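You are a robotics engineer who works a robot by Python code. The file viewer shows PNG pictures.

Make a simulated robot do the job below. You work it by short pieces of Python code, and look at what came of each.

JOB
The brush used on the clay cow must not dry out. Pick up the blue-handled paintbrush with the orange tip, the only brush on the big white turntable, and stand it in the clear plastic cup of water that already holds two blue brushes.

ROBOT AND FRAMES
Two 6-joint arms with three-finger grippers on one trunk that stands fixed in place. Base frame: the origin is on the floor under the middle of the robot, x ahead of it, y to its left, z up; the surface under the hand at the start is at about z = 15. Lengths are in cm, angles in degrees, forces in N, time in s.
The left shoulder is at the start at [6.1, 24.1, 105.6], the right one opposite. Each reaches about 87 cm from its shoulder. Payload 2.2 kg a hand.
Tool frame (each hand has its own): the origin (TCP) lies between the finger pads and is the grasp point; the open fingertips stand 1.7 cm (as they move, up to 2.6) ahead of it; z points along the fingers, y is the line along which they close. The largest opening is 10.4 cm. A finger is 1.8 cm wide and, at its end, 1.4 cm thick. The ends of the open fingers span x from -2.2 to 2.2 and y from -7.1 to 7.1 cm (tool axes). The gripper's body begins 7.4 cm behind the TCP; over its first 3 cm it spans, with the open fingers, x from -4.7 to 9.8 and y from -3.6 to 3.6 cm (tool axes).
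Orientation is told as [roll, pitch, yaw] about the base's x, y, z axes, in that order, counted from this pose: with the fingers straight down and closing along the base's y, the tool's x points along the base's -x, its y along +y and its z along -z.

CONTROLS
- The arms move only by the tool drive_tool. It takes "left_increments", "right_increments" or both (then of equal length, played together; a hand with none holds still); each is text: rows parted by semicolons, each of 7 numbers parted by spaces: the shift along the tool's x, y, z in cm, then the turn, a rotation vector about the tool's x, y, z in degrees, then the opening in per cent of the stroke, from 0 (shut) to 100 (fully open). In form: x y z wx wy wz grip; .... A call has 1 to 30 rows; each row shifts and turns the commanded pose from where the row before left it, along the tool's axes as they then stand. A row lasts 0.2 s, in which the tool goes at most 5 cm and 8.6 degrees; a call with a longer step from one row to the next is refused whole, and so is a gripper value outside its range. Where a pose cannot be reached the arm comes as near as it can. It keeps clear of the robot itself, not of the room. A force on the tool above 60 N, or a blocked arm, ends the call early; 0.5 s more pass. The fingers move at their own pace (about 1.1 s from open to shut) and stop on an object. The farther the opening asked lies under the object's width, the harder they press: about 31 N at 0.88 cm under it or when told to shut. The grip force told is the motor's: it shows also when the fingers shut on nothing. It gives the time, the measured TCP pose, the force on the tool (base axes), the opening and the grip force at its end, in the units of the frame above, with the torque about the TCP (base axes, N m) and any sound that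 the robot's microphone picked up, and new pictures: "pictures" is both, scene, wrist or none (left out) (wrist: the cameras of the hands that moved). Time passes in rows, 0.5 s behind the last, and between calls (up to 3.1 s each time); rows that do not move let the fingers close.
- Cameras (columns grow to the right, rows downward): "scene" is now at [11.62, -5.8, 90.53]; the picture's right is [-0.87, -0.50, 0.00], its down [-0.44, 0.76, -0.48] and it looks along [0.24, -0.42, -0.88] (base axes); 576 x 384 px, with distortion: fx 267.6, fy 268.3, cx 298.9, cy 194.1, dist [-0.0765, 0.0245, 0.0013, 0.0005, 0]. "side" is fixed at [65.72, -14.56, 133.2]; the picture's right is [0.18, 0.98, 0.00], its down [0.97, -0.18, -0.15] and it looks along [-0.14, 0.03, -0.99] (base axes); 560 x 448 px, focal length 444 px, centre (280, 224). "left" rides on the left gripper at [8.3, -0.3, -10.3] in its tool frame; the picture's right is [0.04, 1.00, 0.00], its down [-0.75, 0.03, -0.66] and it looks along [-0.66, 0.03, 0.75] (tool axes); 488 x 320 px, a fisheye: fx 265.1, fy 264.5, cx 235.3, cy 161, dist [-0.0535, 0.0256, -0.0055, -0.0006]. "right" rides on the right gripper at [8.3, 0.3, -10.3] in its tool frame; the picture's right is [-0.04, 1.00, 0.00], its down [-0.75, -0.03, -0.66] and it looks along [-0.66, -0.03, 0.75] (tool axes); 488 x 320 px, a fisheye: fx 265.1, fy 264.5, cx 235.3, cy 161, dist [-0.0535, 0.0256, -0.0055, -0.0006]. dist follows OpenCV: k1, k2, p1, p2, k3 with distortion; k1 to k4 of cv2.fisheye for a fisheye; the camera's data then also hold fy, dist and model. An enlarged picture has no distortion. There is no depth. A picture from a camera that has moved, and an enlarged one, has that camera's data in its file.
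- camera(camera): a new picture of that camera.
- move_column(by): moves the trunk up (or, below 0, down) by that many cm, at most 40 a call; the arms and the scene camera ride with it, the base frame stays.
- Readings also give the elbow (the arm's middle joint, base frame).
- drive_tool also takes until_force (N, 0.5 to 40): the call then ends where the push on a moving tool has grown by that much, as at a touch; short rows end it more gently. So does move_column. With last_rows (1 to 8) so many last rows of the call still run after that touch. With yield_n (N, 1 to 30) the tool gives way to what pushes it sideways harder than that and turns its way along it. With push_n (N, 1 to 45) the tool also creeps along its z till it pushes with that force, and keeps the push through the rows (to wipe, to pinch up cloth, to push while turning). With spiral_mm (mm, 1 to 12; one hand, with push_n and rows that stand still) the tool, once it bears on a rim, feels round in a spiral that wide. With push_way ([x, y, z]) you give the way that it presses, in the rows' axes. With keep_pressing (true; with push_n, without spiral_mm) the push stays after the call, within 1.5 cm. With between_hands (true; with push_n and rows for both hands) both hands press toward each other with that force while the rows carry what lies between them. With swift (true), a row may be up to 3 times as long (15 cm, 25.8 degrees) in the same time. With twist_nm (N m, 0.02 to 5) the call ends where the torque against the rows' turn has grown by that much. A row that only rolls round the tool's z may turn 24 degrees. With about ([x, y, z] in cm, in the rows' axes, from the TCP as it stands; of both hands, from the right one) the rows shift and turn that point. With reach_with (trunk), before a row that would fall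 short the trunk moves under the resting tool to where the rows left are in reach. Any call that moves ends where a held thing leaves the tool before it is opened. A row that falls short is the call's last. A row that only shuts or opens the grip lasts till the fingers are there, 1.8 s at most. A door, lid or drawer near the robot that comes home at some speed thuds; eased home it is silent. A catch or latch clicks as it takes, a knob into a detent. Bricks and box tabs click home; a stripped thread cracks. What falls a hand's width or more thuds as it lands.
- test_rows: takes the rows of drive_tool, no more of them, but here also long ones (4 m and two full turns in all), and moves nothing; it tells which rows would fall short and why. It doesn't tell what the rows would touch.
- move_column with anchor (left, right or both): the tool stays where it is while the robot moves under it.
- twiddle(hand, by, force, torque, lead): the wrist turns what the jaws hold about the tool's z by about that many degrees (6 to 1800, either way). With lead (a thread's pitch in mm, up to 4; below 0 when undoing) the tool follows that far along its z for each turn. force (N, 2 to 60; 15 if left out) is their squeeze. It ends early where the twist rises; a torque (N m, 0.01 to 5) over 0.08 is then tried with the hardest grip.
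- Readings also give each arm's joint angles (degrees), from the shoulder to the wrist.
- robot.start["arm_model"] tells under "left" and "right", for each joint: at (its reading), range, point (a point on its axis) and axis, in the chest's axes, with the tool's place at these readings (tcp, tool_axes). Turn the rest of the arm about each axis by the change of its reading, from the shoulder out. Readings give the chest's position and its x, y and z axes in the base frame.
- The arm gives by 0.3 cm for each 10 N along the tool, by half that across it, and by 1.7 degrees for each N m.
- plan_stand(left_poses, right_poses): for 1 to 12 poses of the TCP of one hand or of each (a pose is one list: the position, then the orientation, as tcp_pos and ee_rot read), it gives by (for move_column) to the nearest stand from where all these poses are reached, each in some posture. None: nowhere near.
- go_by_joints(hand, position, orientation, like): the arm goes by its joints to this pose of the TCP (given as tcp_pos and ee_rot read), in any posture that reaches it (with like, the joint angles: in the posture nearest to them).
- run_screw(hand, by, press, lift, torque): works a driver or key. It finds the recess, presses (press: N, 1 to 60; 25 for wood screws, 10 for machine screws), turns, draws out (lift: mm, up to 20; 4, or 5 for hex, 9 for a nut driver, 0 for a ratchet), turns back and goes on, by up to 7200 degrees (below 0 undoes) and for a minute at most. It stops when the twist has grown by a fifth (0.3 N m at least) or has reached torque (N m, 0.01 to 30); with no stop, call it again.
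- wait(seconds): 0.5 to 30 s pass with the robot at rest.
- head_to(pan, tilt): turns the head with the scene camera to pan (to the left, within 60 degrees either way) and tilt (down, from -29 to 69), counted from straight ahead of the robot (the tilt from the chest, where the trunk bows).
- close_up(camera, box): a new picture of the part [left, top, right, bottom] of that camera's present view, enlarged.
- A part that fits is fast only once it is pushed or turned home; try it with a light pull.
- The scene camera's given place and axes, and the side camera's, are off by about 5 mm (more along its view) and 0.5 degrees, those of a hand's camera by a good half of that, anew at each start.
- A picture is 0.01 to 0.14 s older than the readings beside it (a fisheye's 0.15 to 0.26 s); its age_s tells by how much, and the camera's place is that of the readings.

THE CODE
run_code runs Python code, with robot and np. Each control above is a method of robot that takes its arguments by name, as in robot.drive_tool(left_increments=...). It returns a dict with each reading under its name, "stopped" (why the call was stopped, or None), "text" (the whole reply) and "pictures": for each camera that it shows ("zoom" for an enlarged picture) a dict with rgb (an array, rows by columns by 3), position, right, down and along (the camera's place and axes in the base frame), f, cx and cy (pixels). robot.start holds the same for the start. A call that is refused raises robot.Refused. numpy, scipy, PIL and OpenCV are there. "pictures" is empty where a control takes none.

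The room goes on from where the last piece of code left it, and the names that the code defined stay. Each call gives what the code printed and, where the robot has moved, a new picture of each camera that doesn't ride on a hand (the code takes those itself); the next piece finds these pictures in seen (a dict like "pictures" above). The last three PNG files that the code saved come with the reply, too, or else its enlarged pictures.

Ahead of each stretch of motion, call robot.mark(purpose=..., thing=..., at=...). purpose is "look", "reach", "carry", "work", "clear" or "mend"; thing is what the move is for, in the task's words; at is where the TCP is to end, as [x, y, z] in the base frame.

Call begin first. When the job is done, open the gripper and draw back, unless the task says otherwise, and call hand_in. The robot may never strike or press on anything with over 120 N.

Request:
begin()

```text
The code runs in /workdir/runs/start0.
t: 0.0
left_tcp_pos: [52.59, 24.17, 64.8]
left_ee_rot: [0.0, -0.1, 0.0]
left_ft_force: [-0.6, 0.8, -0.1]
left_moment: [-0.01, -0.02, 0.05]
left_opening: 10.42
left_gripper_force: 0.1
left_joint angles: [32.8, 0.0, 0.0, 91.4, 0.0, -115.1, 0.0]
left_elbow: [22.78, 24.12, 75.35]
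right_tcp_pos: [27.47, -36.21, 53.89]
right_ee_rot: [0.1, -0.1, 0.1]
right_ft_force: [-0.3, -0.2, -0.3]
right_moment: [0.02, -0.03, 0.01]
right_opening: 10.38
right_gripper_force: 0.0
right_joint angles: [-16.3, 33.3, 0.0, 118.4, 29.7, -88.9, 15.1]
right_elbow: [-3.73, -43.23, 78.61]
trunk travel left (down, up): [-25.1, 49.0]
chest position: [4.13, -0.03, 106.03]
chest axes: [[0.9871, 0.0002, -0.1598], [-0.0002, 1.0, 0.0001], [0.1598, 0.0, 0.9871]]
head pan, tilt: [-60.2, 61.3]
at 0 s; pictures: scene, side
```

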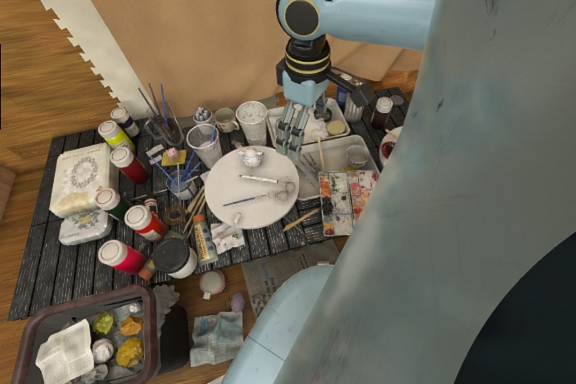

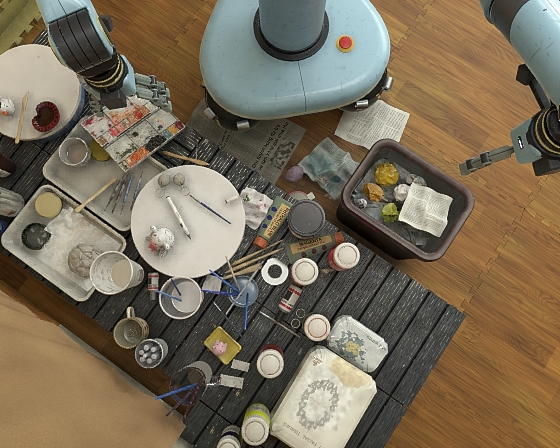

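```python
from PIL import Image
def save(p,name,s=1):
    im=Image.fromarray(np.asarray(p['rgb']).astype(np.uint8))
    if s!=1: im=im.resize((int(im.width*s),int(im.height*s)),Image.LANCZOS)
    im.save(name)
def meta(p): return {k:v for k,v in p.items() if k!='rgb'}
print(robot.start.keys())
for k,p in robot.start['pictures'].items(): print(k,meta(p))
z1=robot.close_up(camera='side',box=[120,150,280,340])['pictures']['zoom']; print(meta(z1),z1['rgb'].shape)
z2=robot.close_up(camera='scene',box=[140,100,320,240])['pictures']['zoom']; print(meta(z2),z2['rgb'].shape)
save(z1,'a.png');save(z2,'b.png')
print(robot.start['arm_model'])
```

```text
dict_keys(['stopped', 'text', 't', 'left_tcp_pos', 'left_ee_rot', 'left_ft_force', 'left_moment', 'left_opening', 'left_gripper_force', 'left_joint angles', 'left_elbow', 'right_tcp_pos', 'right_ee_rot', 'right_ft_force', 'right_moment', 'right_opening', 'right_gripper_force', 'right_joint angles', 'right_elbow', 'trunk travel left (down, up)', 'chest position', 'chest axes', 'head pan, tilt', 'pictures', 'arm_model'])
scene {'position': array([11.62, -5.8 , 90.53]), 'right': array([-8.673e-01, -4.977e-01,  2.000e-04]), 'down': array([-0.4368,  0.7609, -0.4798]), 'along': array([ 0.2386, -0.4162, -0.8774]), 'f': 267.6, 'cx': 298.9, 'cy': 194.1, 'fy': 268.3, 'dist': array([-0.0765,  0.0245,  0.0013,  0.0005,  0.    ]), 'model': 'radial', 'age_s': 0.015}
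right {'position': array([ 19.24, -35.79,  64.27]), 'right': array([ 0.0402,  0.9992, -0.0012]), 'down': array([ 0.7547, -0.0295,  0.6554]), 'along': array([ 0.6549, -0.0273, -0.7553]), 'f': 265.1, 'cx': 235.3, 'cy': 161.0, 'fy': 264.5, 'dist': array([-0.0535,  0.0256, -0.0055, -0.0006]), 'model': 'fisheye', 'age_s': 0.238}
left {'position': array([44.45, 23.89, 75.18]), 'right': array([-3.970e-02,  9.992e-01,  7.000e-04]), 'down': array([0.7531, 0.0295, 0.6571]), 'along': array([ 0.6566,  0.0266, -0.7538]), 'f': 265.1, 'cx': 235.3, 'cy': 161.0, 'fy': 264.5, 'dist': array([-0.0535,  0.0256, -0.0055, -0.0006]), 'model': 'fisheye', 'age_s': 0.215}
side {'position': array([ 65.72, -14.56, 133.2 ]), 'right': array([0.178, 0.984, 0.   ]), 'down': array([ 0.9736, -0.1761, -0.1455]), 'along': array([-0.1431,  0.0259, -0.9894]), 'f': 444.1, 'cx': 280.0, 'cy': 224.0, 'age_s': 0.035}
{'position': array([ 65.72, -14.56, 133.2 ]), 'right': array([0.178, 0.984, 0.   ]), 'down': array([ 0.9736, -0.1761, -0.1455]), 'along': array([-0.1431,  0.0259, -0.9894]), 'f': 1047.2, 'cx': 468.6, 'cy': 174.5, 'age_s': 0.035} (448, 560, 3)
{'position': array([11.62, -5.8 , 90.53]), 'right': array([-8.673e-01, -4.977e-01,  2.000e-04]), 'down': array([-0.4368,  0.7609, -0.4798]), 'along': array([ 0.2386, -0.4162, -0.8774]), 'f': 712.2, 'cx': 478.5, 'cy': 259.0, 'age_s': 0.015} (384, 576, 3)
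{'left': {'at': [32.79, 0.0, 0.0, 91.45, 0.01, -115.06, 0.01], 'range': [[-66.0, 170.0], [-23.0, 147.0], [0.0, 0.0], [2.0, 144.0], [-164.0, 164.0], [-115.0, 115.0], [-172.0, 172.0]], 'point': [[1.96, 17.03, 0.02], [1.96, 24.13, 0.02], [7.54, 24.13, -8.63], [23.12, 24.13, -27.18], [33.21, 24.13, -23.98], [51.01, 24.13, -11.86], [51.89, 24.13, -17.29]], 'axis': [[0.0, -1.0, 0.0001], [0.8405, 0.0, 0.5419], [0.0, 0.0, 0.0], [0.0, -1.0, 0.0], [-0.8265, 0.0, -0.563], [0.0, -1.0, 0.0001], [-0.1599, 0.0001, 0.9871]], 'slides': [False, False, False, False, False, False, False], 'tcp': [54.4, 24.13, -32.8], 'tool_axes': [[-0.9871, -0.0001, -0.1599], [-0.0001, 1.0, -0.0001], [0.1599, -0.0001, -0.9871]]}, 'right': {'at': [-16.33, 33.33, 0.0, 118.44, 29.74, -88.89, 15.15], 'range': [[-66.0, 170.0], [-23.0, 147.0], [0.0, 0.0], [2.0, 144.0], [-164.0, 164.0], [-115.0, 115.0], [-172.0, 172.0]], 'point': [[1.96, -17.01, 0.02], [1.96, -24.11, 0.02], [-0.46, -29.77, -8.23], [-3.17, -42.97, -28.35], [7.28, -41.79, -29.54], [27.86, -36.15, -26.63], [28.74, -36.15, -32.06]], 'axis': [[0.0, -1.0, 0.0001], [-0.9597, 0.0, 0.2809], [0.0, 0.0, 0.0], [0.1543, -0.8355, 0.5274], [0.9557, 0.2617, 0.1349], [0.2584, -0.9651, 0.0418], [0.1596, 0.0, -0.9872]], 'slides': [False, False, False, False, False, False, False], 'tcp': [31.25, -36.15, -47.57], 'tool_axes': [[-0.9872, -0.0005, -0.1596], [-0.0005, 1.0, -0.0001], [0.1596, 0.0, -0.9872]]}}
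at 0 s; pictures: a.png, b.png
```

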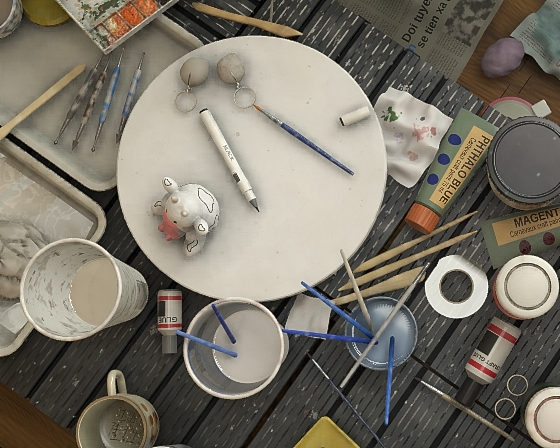

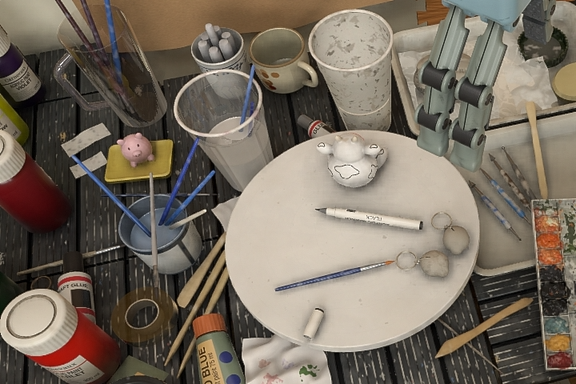

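```python
def zoom(c,box):
    return robot.close_up(camera=c,box=box)['pictures']['zoom']
sb=zoom('side',[160,160,254,235]); cb=zoom('scene',[207,163,303,227])
print(meta(sb),meta(cb))
save(sb,'a.png',2);save(cb,'b.png',2)
save(robot.start['pictures']['right'],'c.png',2)
```

```text
{'position': array([ 65.72, -14.56, 133.2 ]), 'right': array([0.178, 0.984, 0.   ]), 'down': array([ 0.9736, -0.1761, -0.1455]), 'along': array([-0.1431,  0.0259, -0.9894]), 'f': 2645.7, 'cx': 714.9, 'cy': 381.9, 'age_s': 0.035} {'position': array([11.62, -5.8 , 90.53]), 'right': array([-8.673e-01, -4.977e-01,  2.000e-04]), 'down': array([-0.4368,  0.7609, -0.4798]), 'along': array([ 0.2386, -0.4162, -0.8774]), 'f': 1590.2, 'cx': 551.7, 'cy': 186.9, 'age_s': 0.015}
at 0 s; pictures: a.png, b.png, c.png
```

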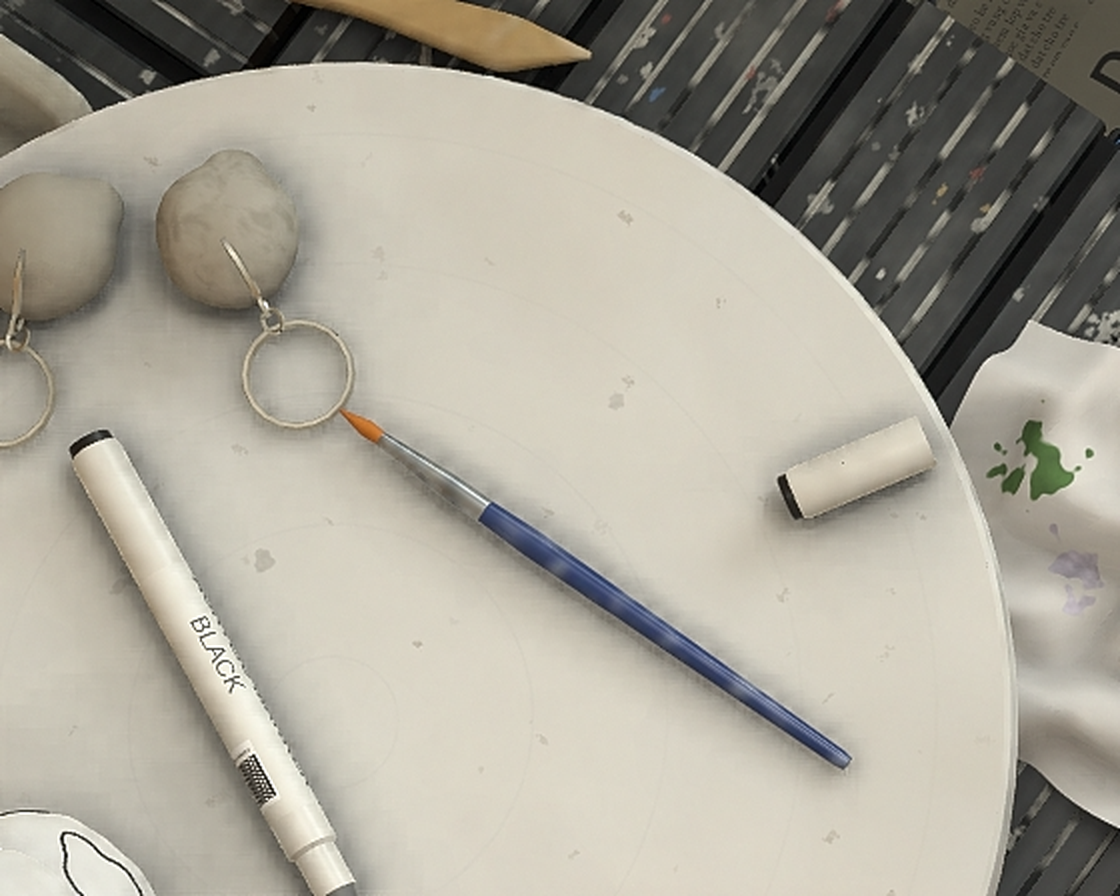

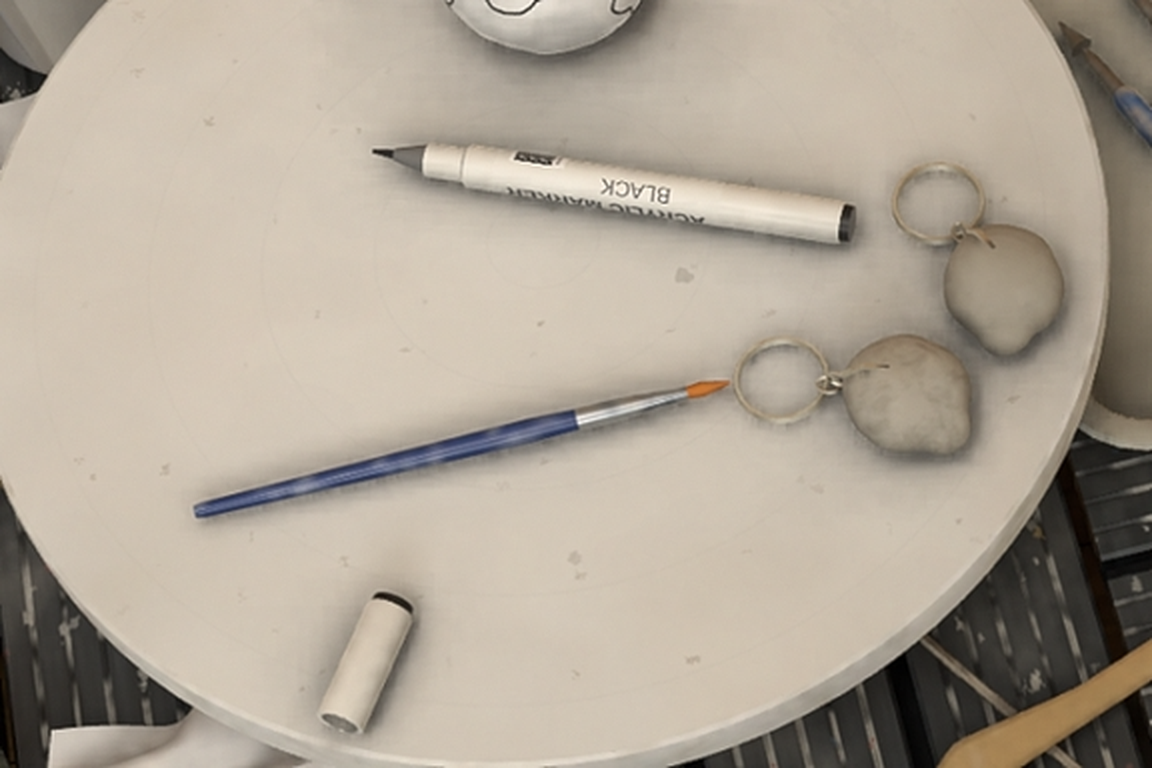

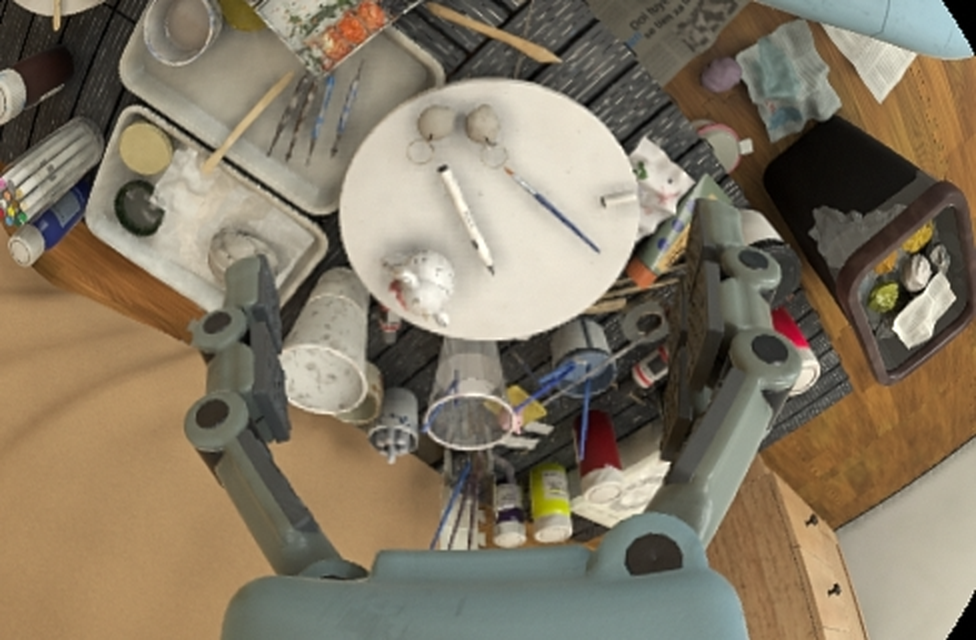

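```python
sc=zoom('side',[140,260,234,335]); cc=zoom('scene',[160,112,256,176])
print(meta(sc),meta(cc))
save(sc,'a.png',2);save(cc,'b.png',2)
```

```text
{'position': array([ 65.72, -14.56, 133.2 ]), 'right': array([0.178, 0.984, 0.   ]), 'down': array([ 0.9736, -0.1761, -0.1455]), 'along': array([-0.1431,  0.0259, -0.9894]), 'f': 2645.7, 'cx': 834.0, 'cy': -213.9, 'age_s': 0.035} {'position': array([11.62, -5.8 , 90.53]), 'right': array([-8.673e-01, -4.977e-01,  2.000e-04]), 'down': array([-0.4368,  0.7609, -0.4798]), 'along': array([ 0.2386, -0.4162, -0.8774]), 'f': 1545.0, 'cx': 824.3, 'cy': 487.6, 'age_s': 0.015}
at 0 s; pictures: a.png, b.png
```

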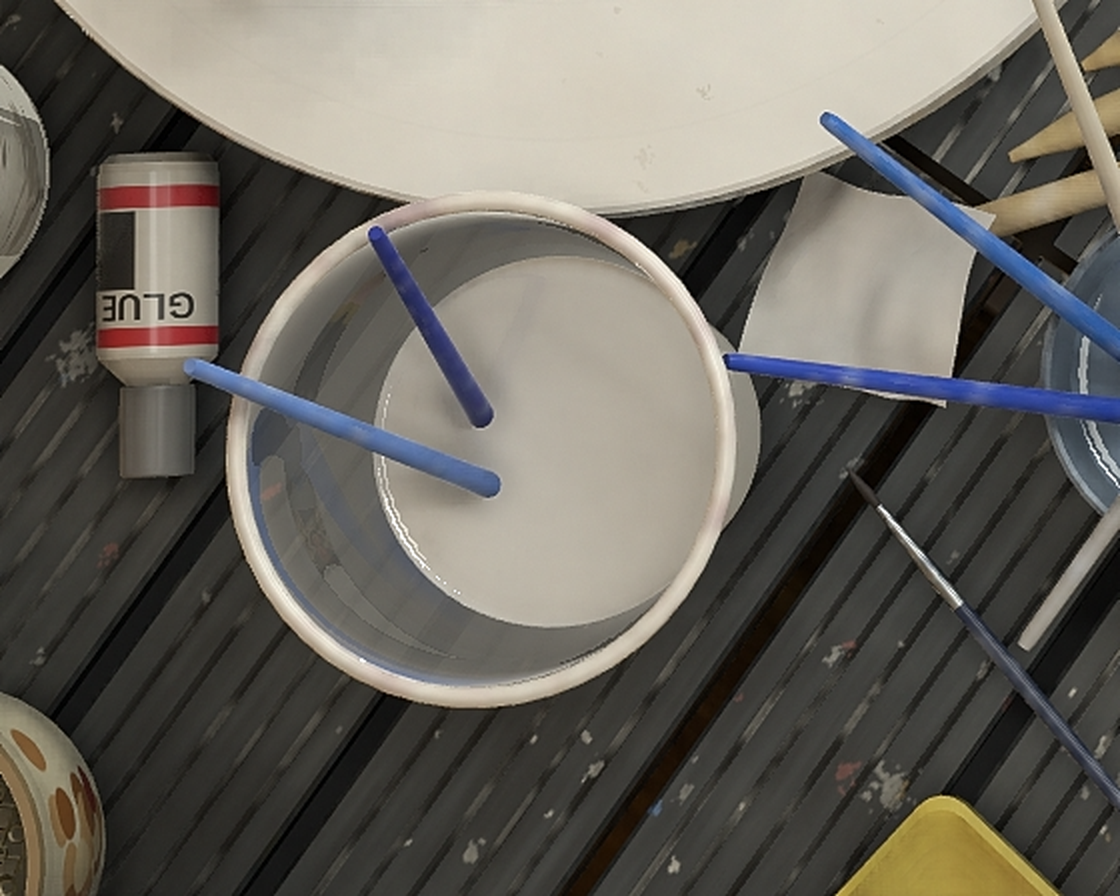

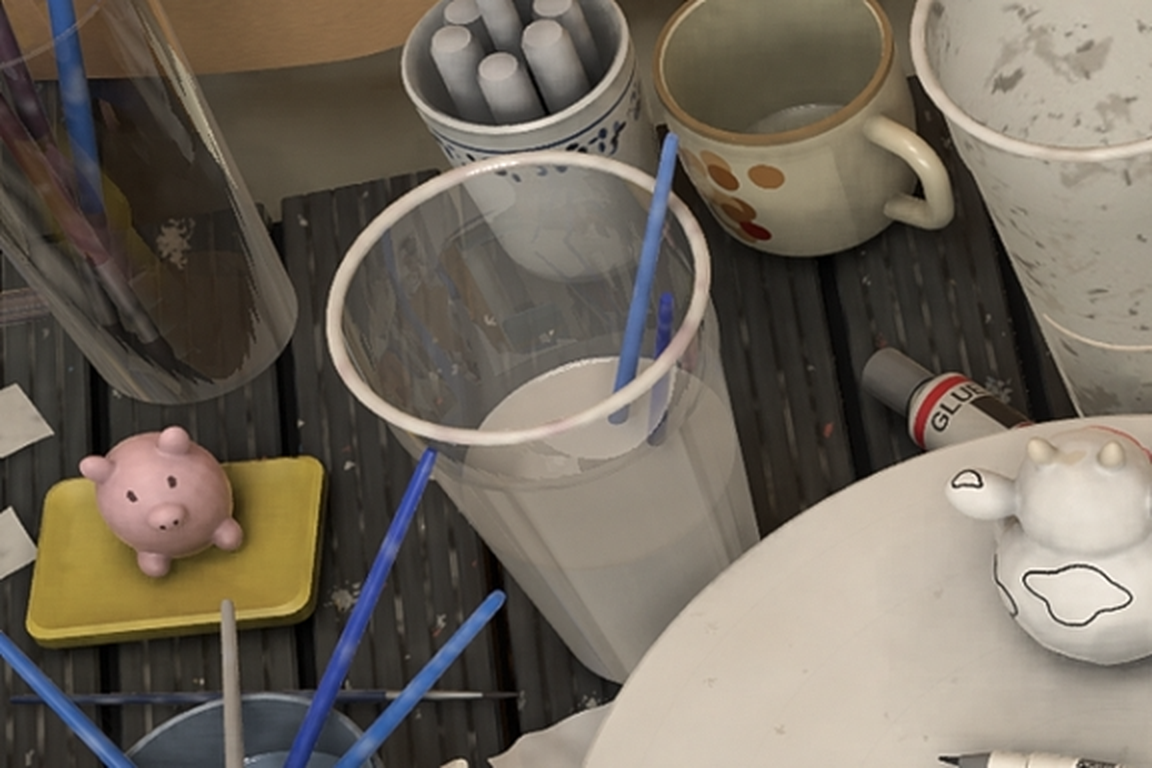

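```python
import cv2
from scipy.spatial.transform import Rotation as Rot
from scipy.optimize import least_squares
np.set_printoptions(precision=2,suppress=True)
def ray(p,u,v,s=1):
    u=(u+0.5)/s-0.5 if False else u/s; v=v/s
    fx=p['f'];fy=p.get('fy',fx)
    K=np.array([[fx,0,p['cx']],[0,fy,p['cy']],[0,0,1.]])
    m=p.get('model')
    if m=='fisheye': x,y=cv2.fisheye.undistortPoints(np.array([[[u,v]]],float),K,np.array(p['dist'],float))[0,0]
    elif m=='radial': x,y=cv2.undistortPoints(np.array([[[u,v]]],float),K,np.array(p['dist'],float))[0,0]
    else: x,y=(u-p['cx'])/fx,(v-p['cy'])/fy
    d=x*p['right']+y*p['down']+p['along']
    return np.array(p['position'],float),d/np.linalg.norm(d)
def proj(p,X,s=1):
    X=np.atleast_2d(X)-p['position']
    c=np.stack([X@p['right'],X@p['down'],X@p['along']],1)
    fx=p['f'];fy=p.get('fy',fx)
    K=np.array([[fx,0,p['cx']],[0,fy,p['cy']],[0,0,1.]])
    m=p.get('model')
    if m=='fisheye': uv=cv2.fisheye.projectPoints(c[None],np.zeros(3),np.zeros(3),K,np.array(p['dist'],float))[0][0]
    elif m=='radial': uv=cv2.projectPoints(c,np.zeros(3),np.zeros(3),K,np.array(p['dist'],float))[0][:,0]
    else: uv=np.stack([c[:,0]/c[:,2]*fx+p['cx'],c[:,1]/c[:,2]*fy+p['cy']],1)
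    return uv*s
def tri(*rs):
    A=np.zeros((3,3));b=np.zeros(3)
    for o,d in rs:
        M=np.eye(3)-np.outer(d,d);A+=M;b+=M@o
    X=np.linalg.solve(A,b)
    return X,[round(float(np.linalg.norm(np.cross(X-o,d))),2) for o,d in rs]
def onz(r,z):
    o,d=r;return o+d*(z-o[2])/d[2]
for n,a,b in [('tip',(341,410),(729,383)),('ferr',(486,512),(577,419)),('end',(848,764),(196,512)),('spot',(263,559),(684,275)),('spot2',(417,644),(541,323)),('spot3',(617,401),(574,557)),('spot4',(626,216),(692,660)),('spot5',(831,837),(167,468))]:
    print(n,tri(ray(sb,*a,2),ray(cb,*b,2)))
for n,a,b in [('lb end',(189,366),(671,136)),('lb water',(492,486),(619,416)),('db end',(375,232),(667,296)),('db water',(484,418),(657,438)),('other db',(727,361),(431,451)),('other lb',(825,119),(501,595))]:
    print(n,tri(ray(sc,*a,2),ray(cc,*b,2)))
rb=zoom('right',[200,55,322,135]); rc=zoom('right',[180,160,302,240])
print(meta(rb),meta(rc))
save(rb,'a.png',2);save(rc,'b.png',2)
```

```text
tip (array([ 37.98, -33.29,  22.34]), [0.09, 0.09])
ferr (array([ 40.69, -30.63,  22.22]), [0.12, 0.12])
end (array([ 47.36, -24.02,  21.87]), [0.21, 0.21])
spot (array([ 40.8 , -35.48,  21.92]), [0.08, 0.08])
spot2 (array([ 43.17, -32.57,  21.8 ]), [0.12, 0.12])
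spot3 (array([ 38.74, -27.56,  22.02]), [0.16, 0.16])
spot4 (array([ 34.79, -26.7 ,  22.15]), [0.14, 0.14])
spot5 (array([ 48.81, -24.66,  21.67]), [0.22, 0.22])
lb end (array([ 61.03, -42.15,  32.09]), [0.04, 0.04])
lb water (array([ 64.07, -39.15,  22.2 ]), [0.18, 0.18])
db end (array([ 59.04, -38.75,  30.54]), [0.1, 0.1])
db water (array([ 62.67, -39.1 ,  22.18]), [0.16, 0.16])
other db (array([ 62.61, -32.85,  28.53]), [0.14, 0.14])
other lb (array([ 58.28, -30.28,  28.42]), [0.18, 0.18])
{'position': array([ 19.24, -35.79,  64.27]), 'right': array([ 0.04,  1.  , -0.  ]), 'down': array([ 0.75, -0.03,  0.66]), 'along': array([ 0.65, -0.03, -0.76]), 'f': 960.1, 'cx': 137.2, 'cy': 506.3, 'age_s': 0.238} {'position': array([ 19.24, -35.79,  64.27]), 'right': array([ 0.04,  1.  , -0.  ]), 'down': array([ 0.75, -0.03,  0.66]), 'along': array([ 0.65, -0.03, -0.76]), 'f': 1000.9, 'cx': 220.0, 'cy': 86.9, 'age_s': 0.238}
at 0 s; pictures: a.png, b.png
```

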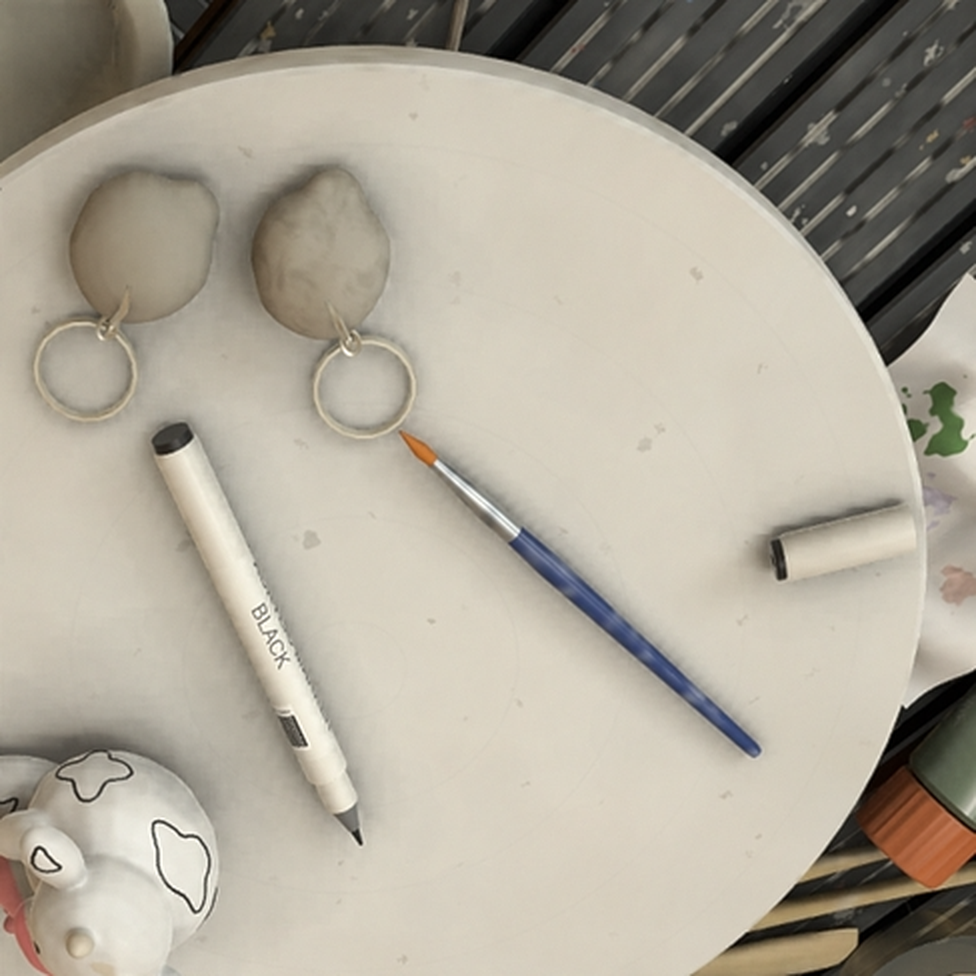

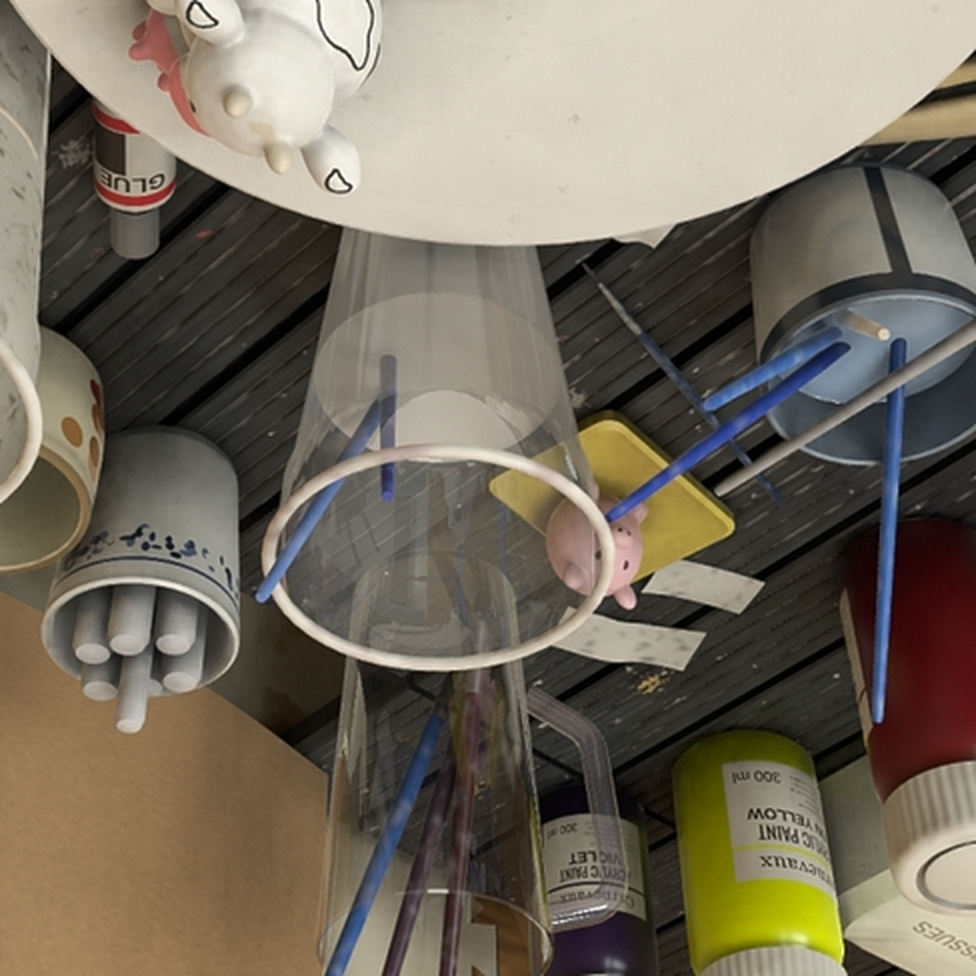

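```python
obs={ # name: [(cam, pic, u, v)]
'tip':[(341,410),(729,383),(400,431)],'ferr':[(486,512),(577,419),(517,537)],'end':[(848,764),(196,512),(758,753)],
's1':[(263,559),(684,275),(311,539)],'s2':[(417,644),(541,323),(431,621)],'s3':[(617,401),(574,557),(644,444)],'s4':[(626,216),(692,660),(697,274)],'s5':[(831,837),(167,468),(726,796)]}
O=[]
for n,l in obs.items():
    for ci,(p,uv) in enumerate(zip([sb,cb,rb],l)): O.append((n,ci,p,uv))
obs2={'lb':[(189,366),(671,136),(262,598)],'db':[(375,232),(667,296),(388,497)],'odb':[(727,361),(431,451),(611,517)],'olb':[(825,119),(501,595),(708,405)]}
for n,l in obs2.items():
    for ci,(p,uv) in enumerate(zip([sc,cc,rc],l)): O.append((n,ci,p,uv))
O+= [('s6',0,sc,(704,91)),('s6',2,rc,(561,188)),('s7',0,sc,(643,157)),('s7',2,rc,(514,219)),('tb',0,sc,(851,472)),('tb',2,rc,(584,263)),('tb',1,cc,(521,694))]
names=list(dict.fromkeys(o[0] for o in O))
X0={}
for n in names:
    X0[n],e=tri(*[ray(p,*uv,2) for m,ci,p,uv in O if m==n]); print(n,X0[n],e)
def adj(p,c):
    q=dict(p);R=Rot.from_rotvec(np.radians(c[3:])).as_matrix()
    q['position']=p['position']+c[:3]
    for k in('right','down','along'):q[k]=R@p[k]
    return q
def res(x):
    C=x[:18].reshape(3,6);zt=x[18];P=dict(zip(names,x[19:].reshape(-1,3)))
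    r=[]
    for n,ci,p,uv in O: r+=list((proj(adj(p,C[ci]),P[n],2)[0]-uv)/2.0)
    for ci,s in enumerate([.5,.5,.28]): r+=list(C[ci]/s*1.5)
    for n in names:
        if n[0]=='s': r.append((P[n][2]-zt)/0.02)
    return np.array(r)
s=least_squares(res,np.r_[np.zeros(18),22,np.ravel([X0[n] for n in names])])
C=s.x[:18].reshape(3,6);P=dict(zip(names,s.x[19:].reshape(-1,3)))
print(C,s.x[18],s.cost); cov=np.linalg.inv(s.jac.T@s.jac); print('sd',np.sqrt(np.diag(cov))[18:28])
for n in names: print(n,P[n])
# rim
rim=[(0,sc,[(236,450),(727,440),(482,201),(480,698),(310,275),(660,620),(305,625),(655,270)]),(1,cc,[(335,318),(704,270),(545,159),(480,438)]),(2,rc,[(269,555),(606,560),(440,453),(440,663)])]
def rr(x):
    r=[]
    for ci,p,l in rim:
        for uv in l:
            X=onz(ray(adj(p,C[ci]),*uv,2),x[2]); r.append(np.linalg.norm(X[:2]-x[:2])-x[3])
    return r
q=least_squares(rr,[63,-38,30,4.7]);print('rim',q.x,np.array(q.fun))
w=[onz(ray(adj(sc,C[0]),*uv,2),22.2) for uv in[(374,440),(761,430),(565,255),(560,627)]];print(w)
```

```text
tip [ 38.05 -33.47  22.17] [0.24, 0.03, 0.27]
ferr [ 40.77 -30.74  22.2 ] [0.22, 0.1, 0.23]
end [ 47.44 -24.13  21.79] [0.3, 0.15, 0.21]
s1 [ 40.86 -35.62  21.83] [0.21, 0.04, 0.23]
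s2 [ 43.24 -32.71  21.73] [0.24, 0.06, 0.23]
s3 [ 38.82 -27.75  21.73] [0.32, 0.05, 0.27]
s4 [ 34.87 -26.92  21.8 ] [0.33, 0.04, 0.3]
s5 [ 48.89 -24.77  21.62] [0.32, 0.16, 0.22]
lb [ 61.01 -42.08  32.36] [0.06, 0.16, 0.14]
db [ 59.04 -38.72  30.77] [0.12, 0.16, 0.15]
odb [ 62.6  -32.83  28.73] [0.16, 0.18, 0.12]
olb [ 58.3  -30.3   28.58] [0.22, 0.18, 0.15]
s6 [ 56.86 -33.73  21.58] [0.2, 0.2]
s7 [ 57.98 -35.14  21.62] [0.14, 0.14]
tb [ 65.07 -32.84  15.91] [0.25, 0.17, 0.25]
[[ 0.11  0.02 -0.42 -0.19 -0.3   0.18]
 [-0.32  0.17  0.57  0.07 -0.2   0.19]
 [ 0.06 -0.06 -0.05  0.02  0.02 -0.15]] 20.884698700512633 8.66453450153047
sd [0.39 0.2  0.21 0.4  0.21 0.21 0.4  0.22 0.21 0.39]
tip [ 38.63 -33.75  21.24]
ferr [ 41.38 -30.97  21.33]
end [ 48.09 -24.25  21.07]
s1 [ 41.48 -35.93  20.89]
s2 [ 43.88 -32.95  20.88]
s3 [ 39.38 -27.93  20.88]
s4 [ 35.38 -27.1   20.89]
s5 [ 49.55 -24.89  20.89]
lb [ 61.78 -42.37  31.91]
db [ 59.8  -38.98  30.27]
odb [ 63.37 -33.01  28.26]
olb [ 59.04 -30.46  28.07]
s6 [ 57.55 -33.99  20.88]
s7 [ 58.69 -35.43  20.88]
tb [ 65.91 -33.03  15.22]
rim [ 64.22 -37.83  29.     4.74] [ 0.02  0.02  0.02  0.01  0.05  0.09 -0.03 -0.   -0.02  0.04 -0.07  0.04
  0.02 -0.07 -0.12 -0.01]
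[array([ 63.56, -41.52,  22.2 ]), array([ 64.75, -33.62,  22.2 ]), array([ 60.5 , -37.08,  22.2 ]), array([ 67.98, -38.29,  22.2 ])]
at 0 s; pictures: none, as the robot has not moved
```

```python
R0=np.diag([-1.,1,-1])
def Rm(rpy): return Rot.from_euler('xyz',rpy,degrees=True).as_matrix()@R0
def rpy(R): return Rot.from_matrix(R@R0.T).as_euler('xyz',degrees=True)
st=robot.start; p0=np.array(st['right_tcp_pos']);Rs=Rm(st['right_ee_rot'])
def toolx(pic,uv,x,p,R,s=2):
    o,d=ray(pic,*uv,s);o=R.T@(o-p);d=R.T@d
    return o+d*(x-o[0])/d[0]
pr=st['pictures']['right']
for n,uv,x in [('base',(653,553),2.3),('mid',(770,348),2.2),('dist',(752,260),2.2),('tip in',(697,200),2.2),('tip out',(735,207),2.2),('th mid',(211,413),.9),('th dist',(216,322),.9),('th tip in',(266,256),.9),('th tip out',(230,265),.9),('th base',(335,574),.9)]:
    print(n,toolx(pr,uv,x,p0,Rs))
g1=zoom('scene',[250,30,400,170]);g2=zoom('side',[440,60,560,190]);g3=zoom('side',[70,40,190,140])
save(g1,'a.png',2);save(g2,'b.png',2);save(g3,'c.png',2)
```

```text
base [ 2.3   2.41 -7.95]
mid [ 2.2   5.56 -4.4 ]
dist [ 2.2   6.42 -1.61]
tip in [2.2  6.05 1.15]
tip out [2.2  7.08 0.85]
th mid [ 0.9  -5.04 -4.47]
th dist [ 0.9  -6.   -1.65]
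th tip in [ 0.9  -5.52  1.11]
th tip out [ 0.9  -6.56  0.79]
th base [ 0.9  -1.88 -7.58]
at 0 s; pictures: a.png, b.png, c.png
```

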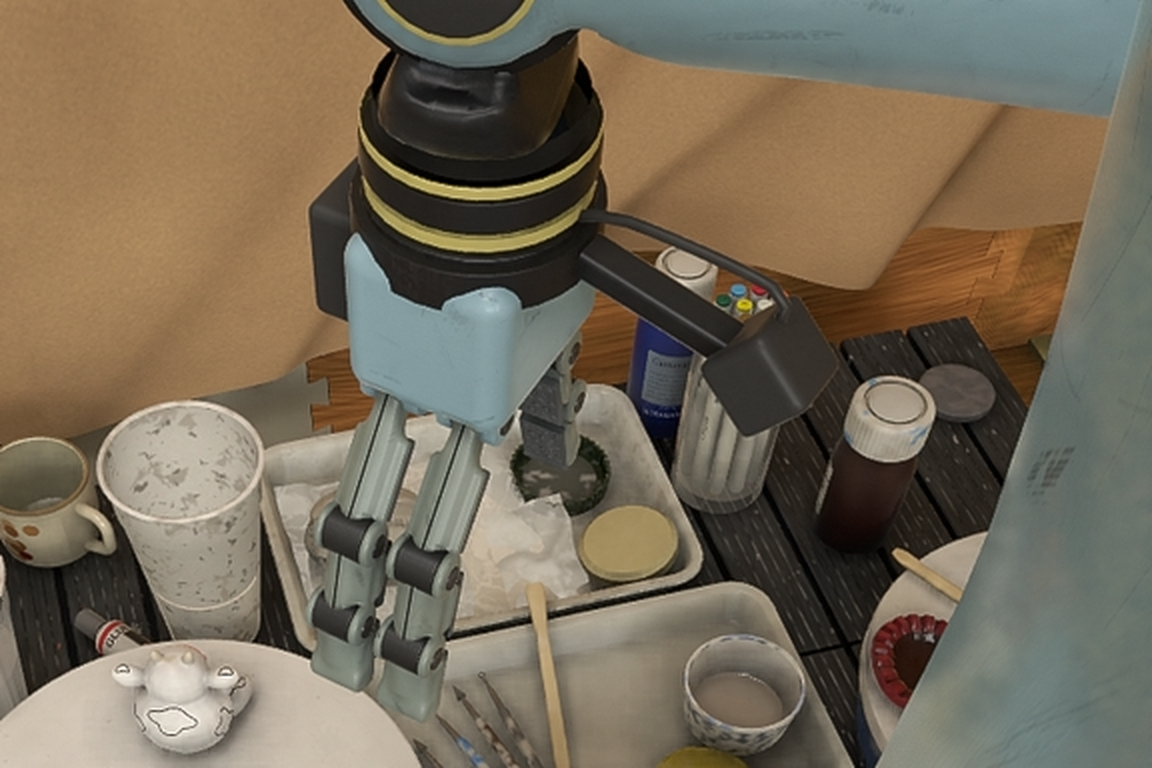

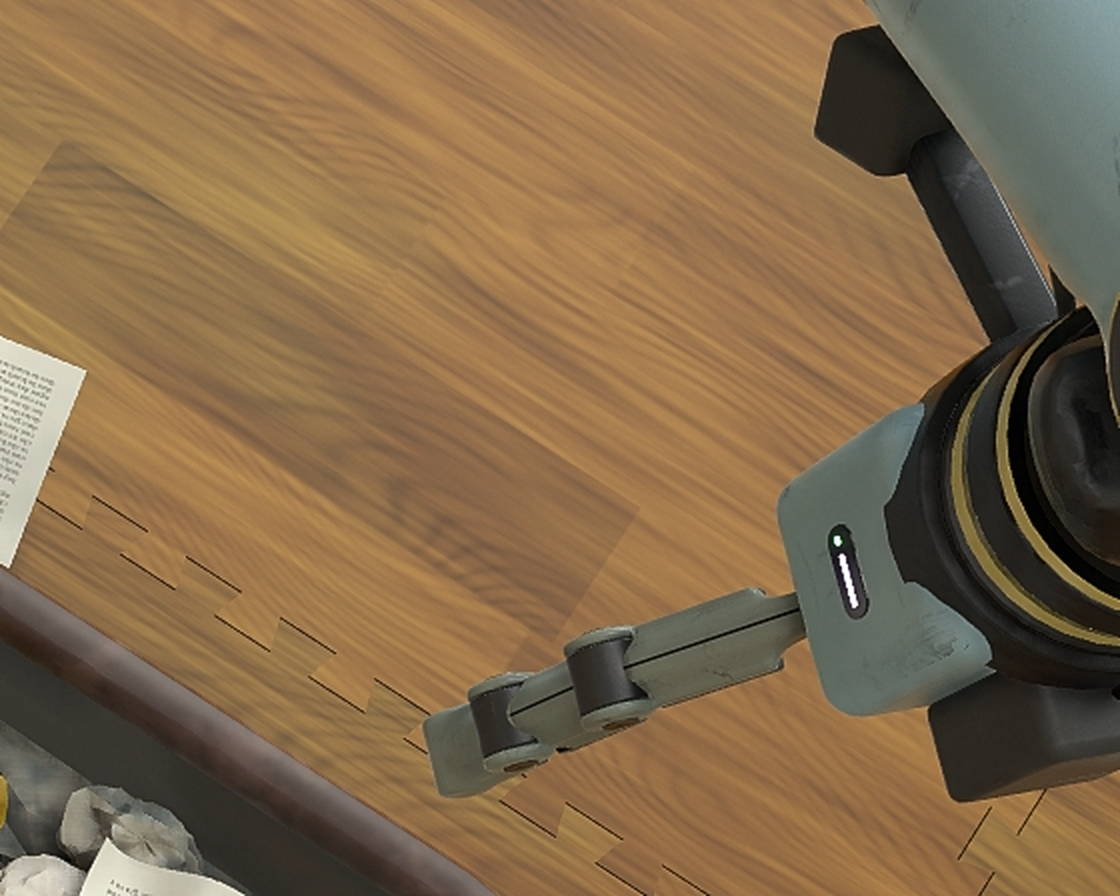

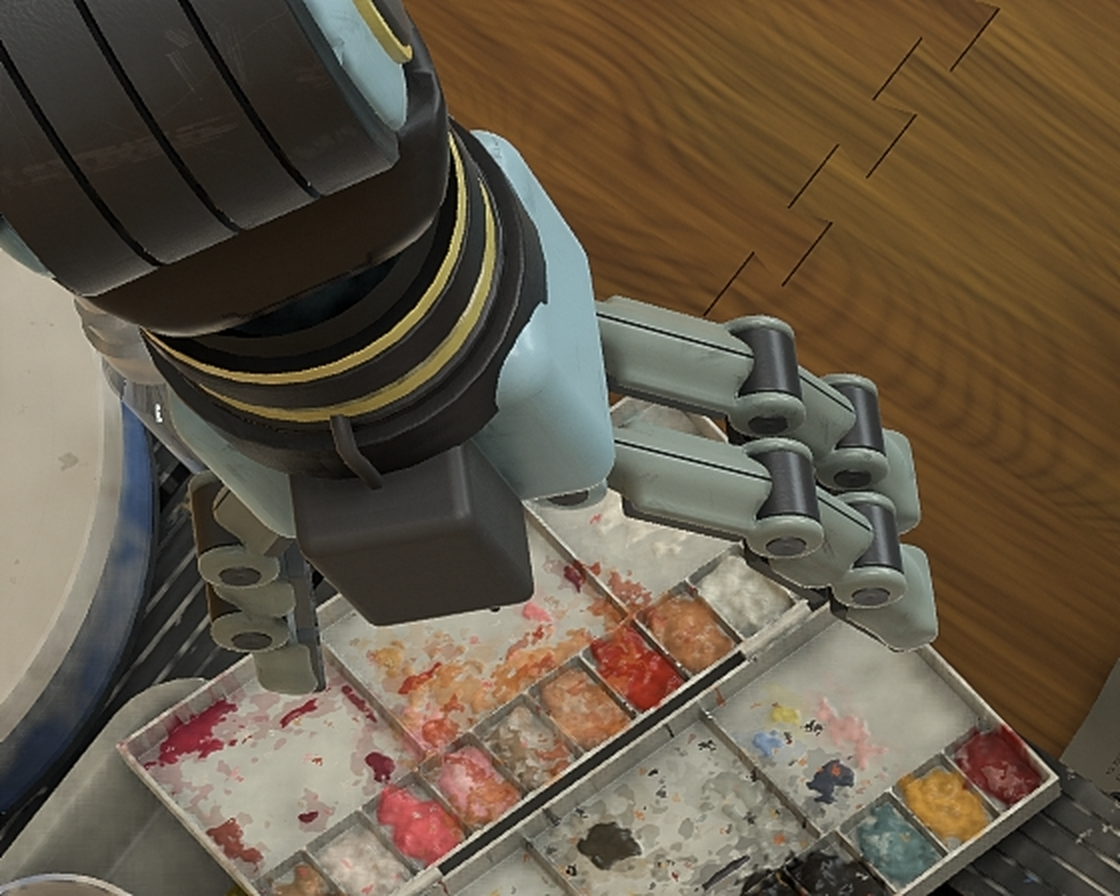

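```python
am=st['arm_model']['right']
def fk(q,cp,cA):
    R=np.eye(3);t=np.zeros(3);pts=[]
    for i in range(7):
        a=np.array(am['axis'][i]);p=np.array(am['point'][i])
        pts.append(R@p+t)
        if np.linalg.norm(a)<.5: continue
        Ri=Rot.from_rotvec(a/np.linalg.norm(a)*np.radians(q[i]-am['at'][i])).as_matrix()
        t=t+R@(p-Ri@p);R=R@Ri
    A=np.array(cA).T
    return A@(R@np.array(am['tcp'])+t)+cp, A@R@np.array(am['tool_axes']).T,[A@p+cp for p in pts]
idx=[0,1,3,4,5,6]
def ik(p,R,q0,cp,cA):
    def f(x):
        q=np.zeros(7);q[idx]=x;pp,RR,_=fk(q,cp,cA)
        return np.r_[pp-p,np.degrees(Rot.from_matrix(RR@R.T).as_rotvec())*.3]
    s=least_squares(f,np.array(q0,float)[idx],method='lm');q=np.zeros(7);q[idx]=s.x
    return q,np.linalg.norm(s.fun)
print(fk(st['right_joint angles'],np.array(st['chest position']),st['chest axes'])[:2])
def Rplace(phi,b):
    f,b=np.radians([phi,b]);h=np.array([np.cos(f),np.sin(f),0]);Z=np.array([0,0,1.])
    z=h*np.cos(b)-Z*np.sin(b);x=h*np.sin(b)+Z*np.cos(b)
    return np.stack([x,np.cross(z,x),z],1)
Rg=Rm([0,0,-135]);pg=np.array([46.6,-25.6,23.6])
for phi in(-35,-45,-60):
    poses=[list(pg)+list(rpy(Rg)),list(pg+[0,0,12])+list(rpy(Rg)),[64,-38,29]+list(rpy(Rplace(phi,28))),[62.5,-36.5,43]+list(rpy(Rplace(phi,10)))]
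    print(phi,robot.plan_stand(right_poses=[[float(v) for v in p] for p in poses])['text'])
def interp(pa,Ra,pb,Rb,t):
    return pa+(pb-pa)*t, Rot.from_rotvec(Rot.from_matrix(Rb@Ra.T).as_rotvec()*t).as_matrix()@Ra
for dz in(-15,-25):
    cp=np.array(st['chest position'])+[0,0,dz];q=st['right_joint angles']
    W=[(p0+[0,0,dz],Rs),(pg+[0,0,10],Rg),(pg,Rg),(pg+[0,0,8],Rg),(np.array([62.5,-36.5,43]),Rplace(-45,15)),(np.array([64,-38,29.]),Rplace(-45,28))]
    for a,b in zip(W,W[1:]):
        for t in np.linspace(.1,1,10): q,e=ik(*interp(*a,*b,t),q,cp,st['chest axes'])
        print(dz,q,round(e,2))
```

```text
(array([ 27.4 , -36.18,  54.06]), array([[-1., -0., -0.],
       [-0.,  1., -0.],
       [ 0., -0., -1.]]))
-35 by: -20.0
-45 by: -20.0
-60 by: -20.0
-15 [ 18.95   1.99   0.    80.94   1.95 -90.72 134.71] 0.0
-15 [ 24.05   1.53   0.    55.4    1.57 -70.28 134.09] 0.0
-15 [ 19.36   1.89   0.    76.79   1.86 -86.98 134.59] 0.0
-15 [ 23.98  -2.35   0.    62.61 -83.61 -44.78 272.87] 0.0
-15 [ 45.11   1.32   0.    10.57 -97.23 -34.56 305.16] 1.7
-25 [  20.17    2.53    0.     97.49    2.62 -108.47  135.37] 0.0
-25 [ 18.95   1.99   0.    80.94   1.95 -90.72 134.71] 0.0
-25 [  19.52    2.42    0.     94.66    2.46 -105.    135.22] 0.0
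-25 [ 21.23  -3.01   0.    84.58 -66.91 -49.83 247.51] 0.0
-25 [ 29.35   0.66   0.    55.83 -63.29 -43.68 260.79] 0.0
at 0 s; pictures: scene, side
```

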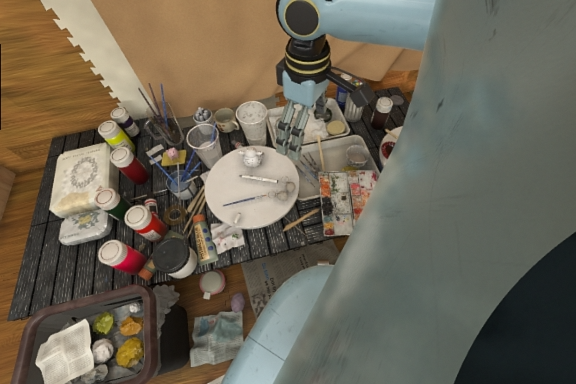

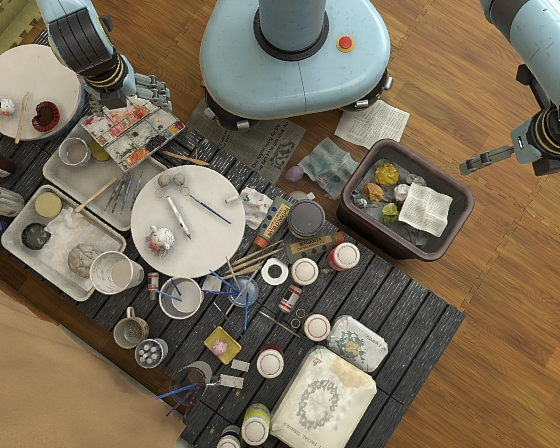

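```python
S0=adj(st['pictures']['side'],C[0]);H0=adj(st['pictures']['scene'],C[1])
print('bin corners',tri(ray(S0,472,195),ray(H0,148,382)),tri(ray(S0,385,141),ray(H0,150,288)),tri(ray(S0,343,197),ray(H0,40,312)))
print('bin paper',tri(ray(S0,413,183),ray(H0,88,319)),tri(ray(S0,397,220),ray(H0,50,335)))
Z1=adj(z1,C[0]);Z2=adj(z2,C[1]);RC=adj(rc,C[2]);CC=adj(cc,C[1]);SB=adj(sb,C[0]);CB=adj(cb,C[1]);RB=adj(rb,C[2]);SC=adj(sc,C[0])
print('cow ear',tri(ray(CC,966,479,2),ray(RC,338,180,2)))
print('horn',tri(ray(CC,1038,443,2),ray(RC,279,165,2)),tri(ray(CC,1112,446,2),ray(RC,236,106,2)))
print('stick',tri(ray(Z1,342,251),ray(Z2,206,211),ray(RC,884,333,2)))
print('grey stick',tri(ray(Z1,342,386),ray(CC,227,603,2),ray(RC,720,490,2)))
print('cow side',onz(ray(Z1,219,205),23.3),onz(ray(Z1,195,184),23.3),onz(ray(Z1,195,207),23.3))
print('marker',onz(ray(Z1,259,212),21.5),onz(ray(Z1,204,110),21.5),'cap',onz(ray(SB,790,497,2),21.5),onz(ray(SB,926,440,2),21.5))
z3=zoom('side',[130,200,224,275]);save(z3,'a.png',2)
save(st['pictures']['left'],'b.png',2)
```

```text
bin corners (array([47.2 , 37.44, -0.88]), [9.73, 9.73]) (array([39.42,  6.44, 43.51]), [5.48, 5.48]) (array([49.18,  6.49, 46.71]), [5.98, 5.98])
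bin paper (array([48.68, 15.47, 36.5 ]), [2.63, 2.63]) (array([55.06, 17.08, 32.54]), [2.87, 2.87])
cow ear (array([ 51.8 , -39.82,  26.88]), [0.04, 0.04])
horn (array([ 50.12, -41.03,  28.14]), [0.0, 0.0]) (array([ 48.39, -41.89,  28.09]), [0.05, 0.05])
stick (array([ 56.58, -26.07,  27.95]), [0.07, 0.11, 0.05])
grey stick (array([ 69.97, -28.94,  21.9 ]), [0.04, 0.05, 0.05])
cow side [ 49.17 -38.5   23.3 ] [ 46.52 -40.68  23.3 ] [ 48.94 -41.02  23.3 ]
marker [ 50.39 -34.8   21.5 ] [ 38.36 -39.03  21.5 ] cap [ 42.25 -24.51  21.5 ] [ 41.54 -21.45  21.5 ]
at 0 s; pictures: a.png, b.png
```

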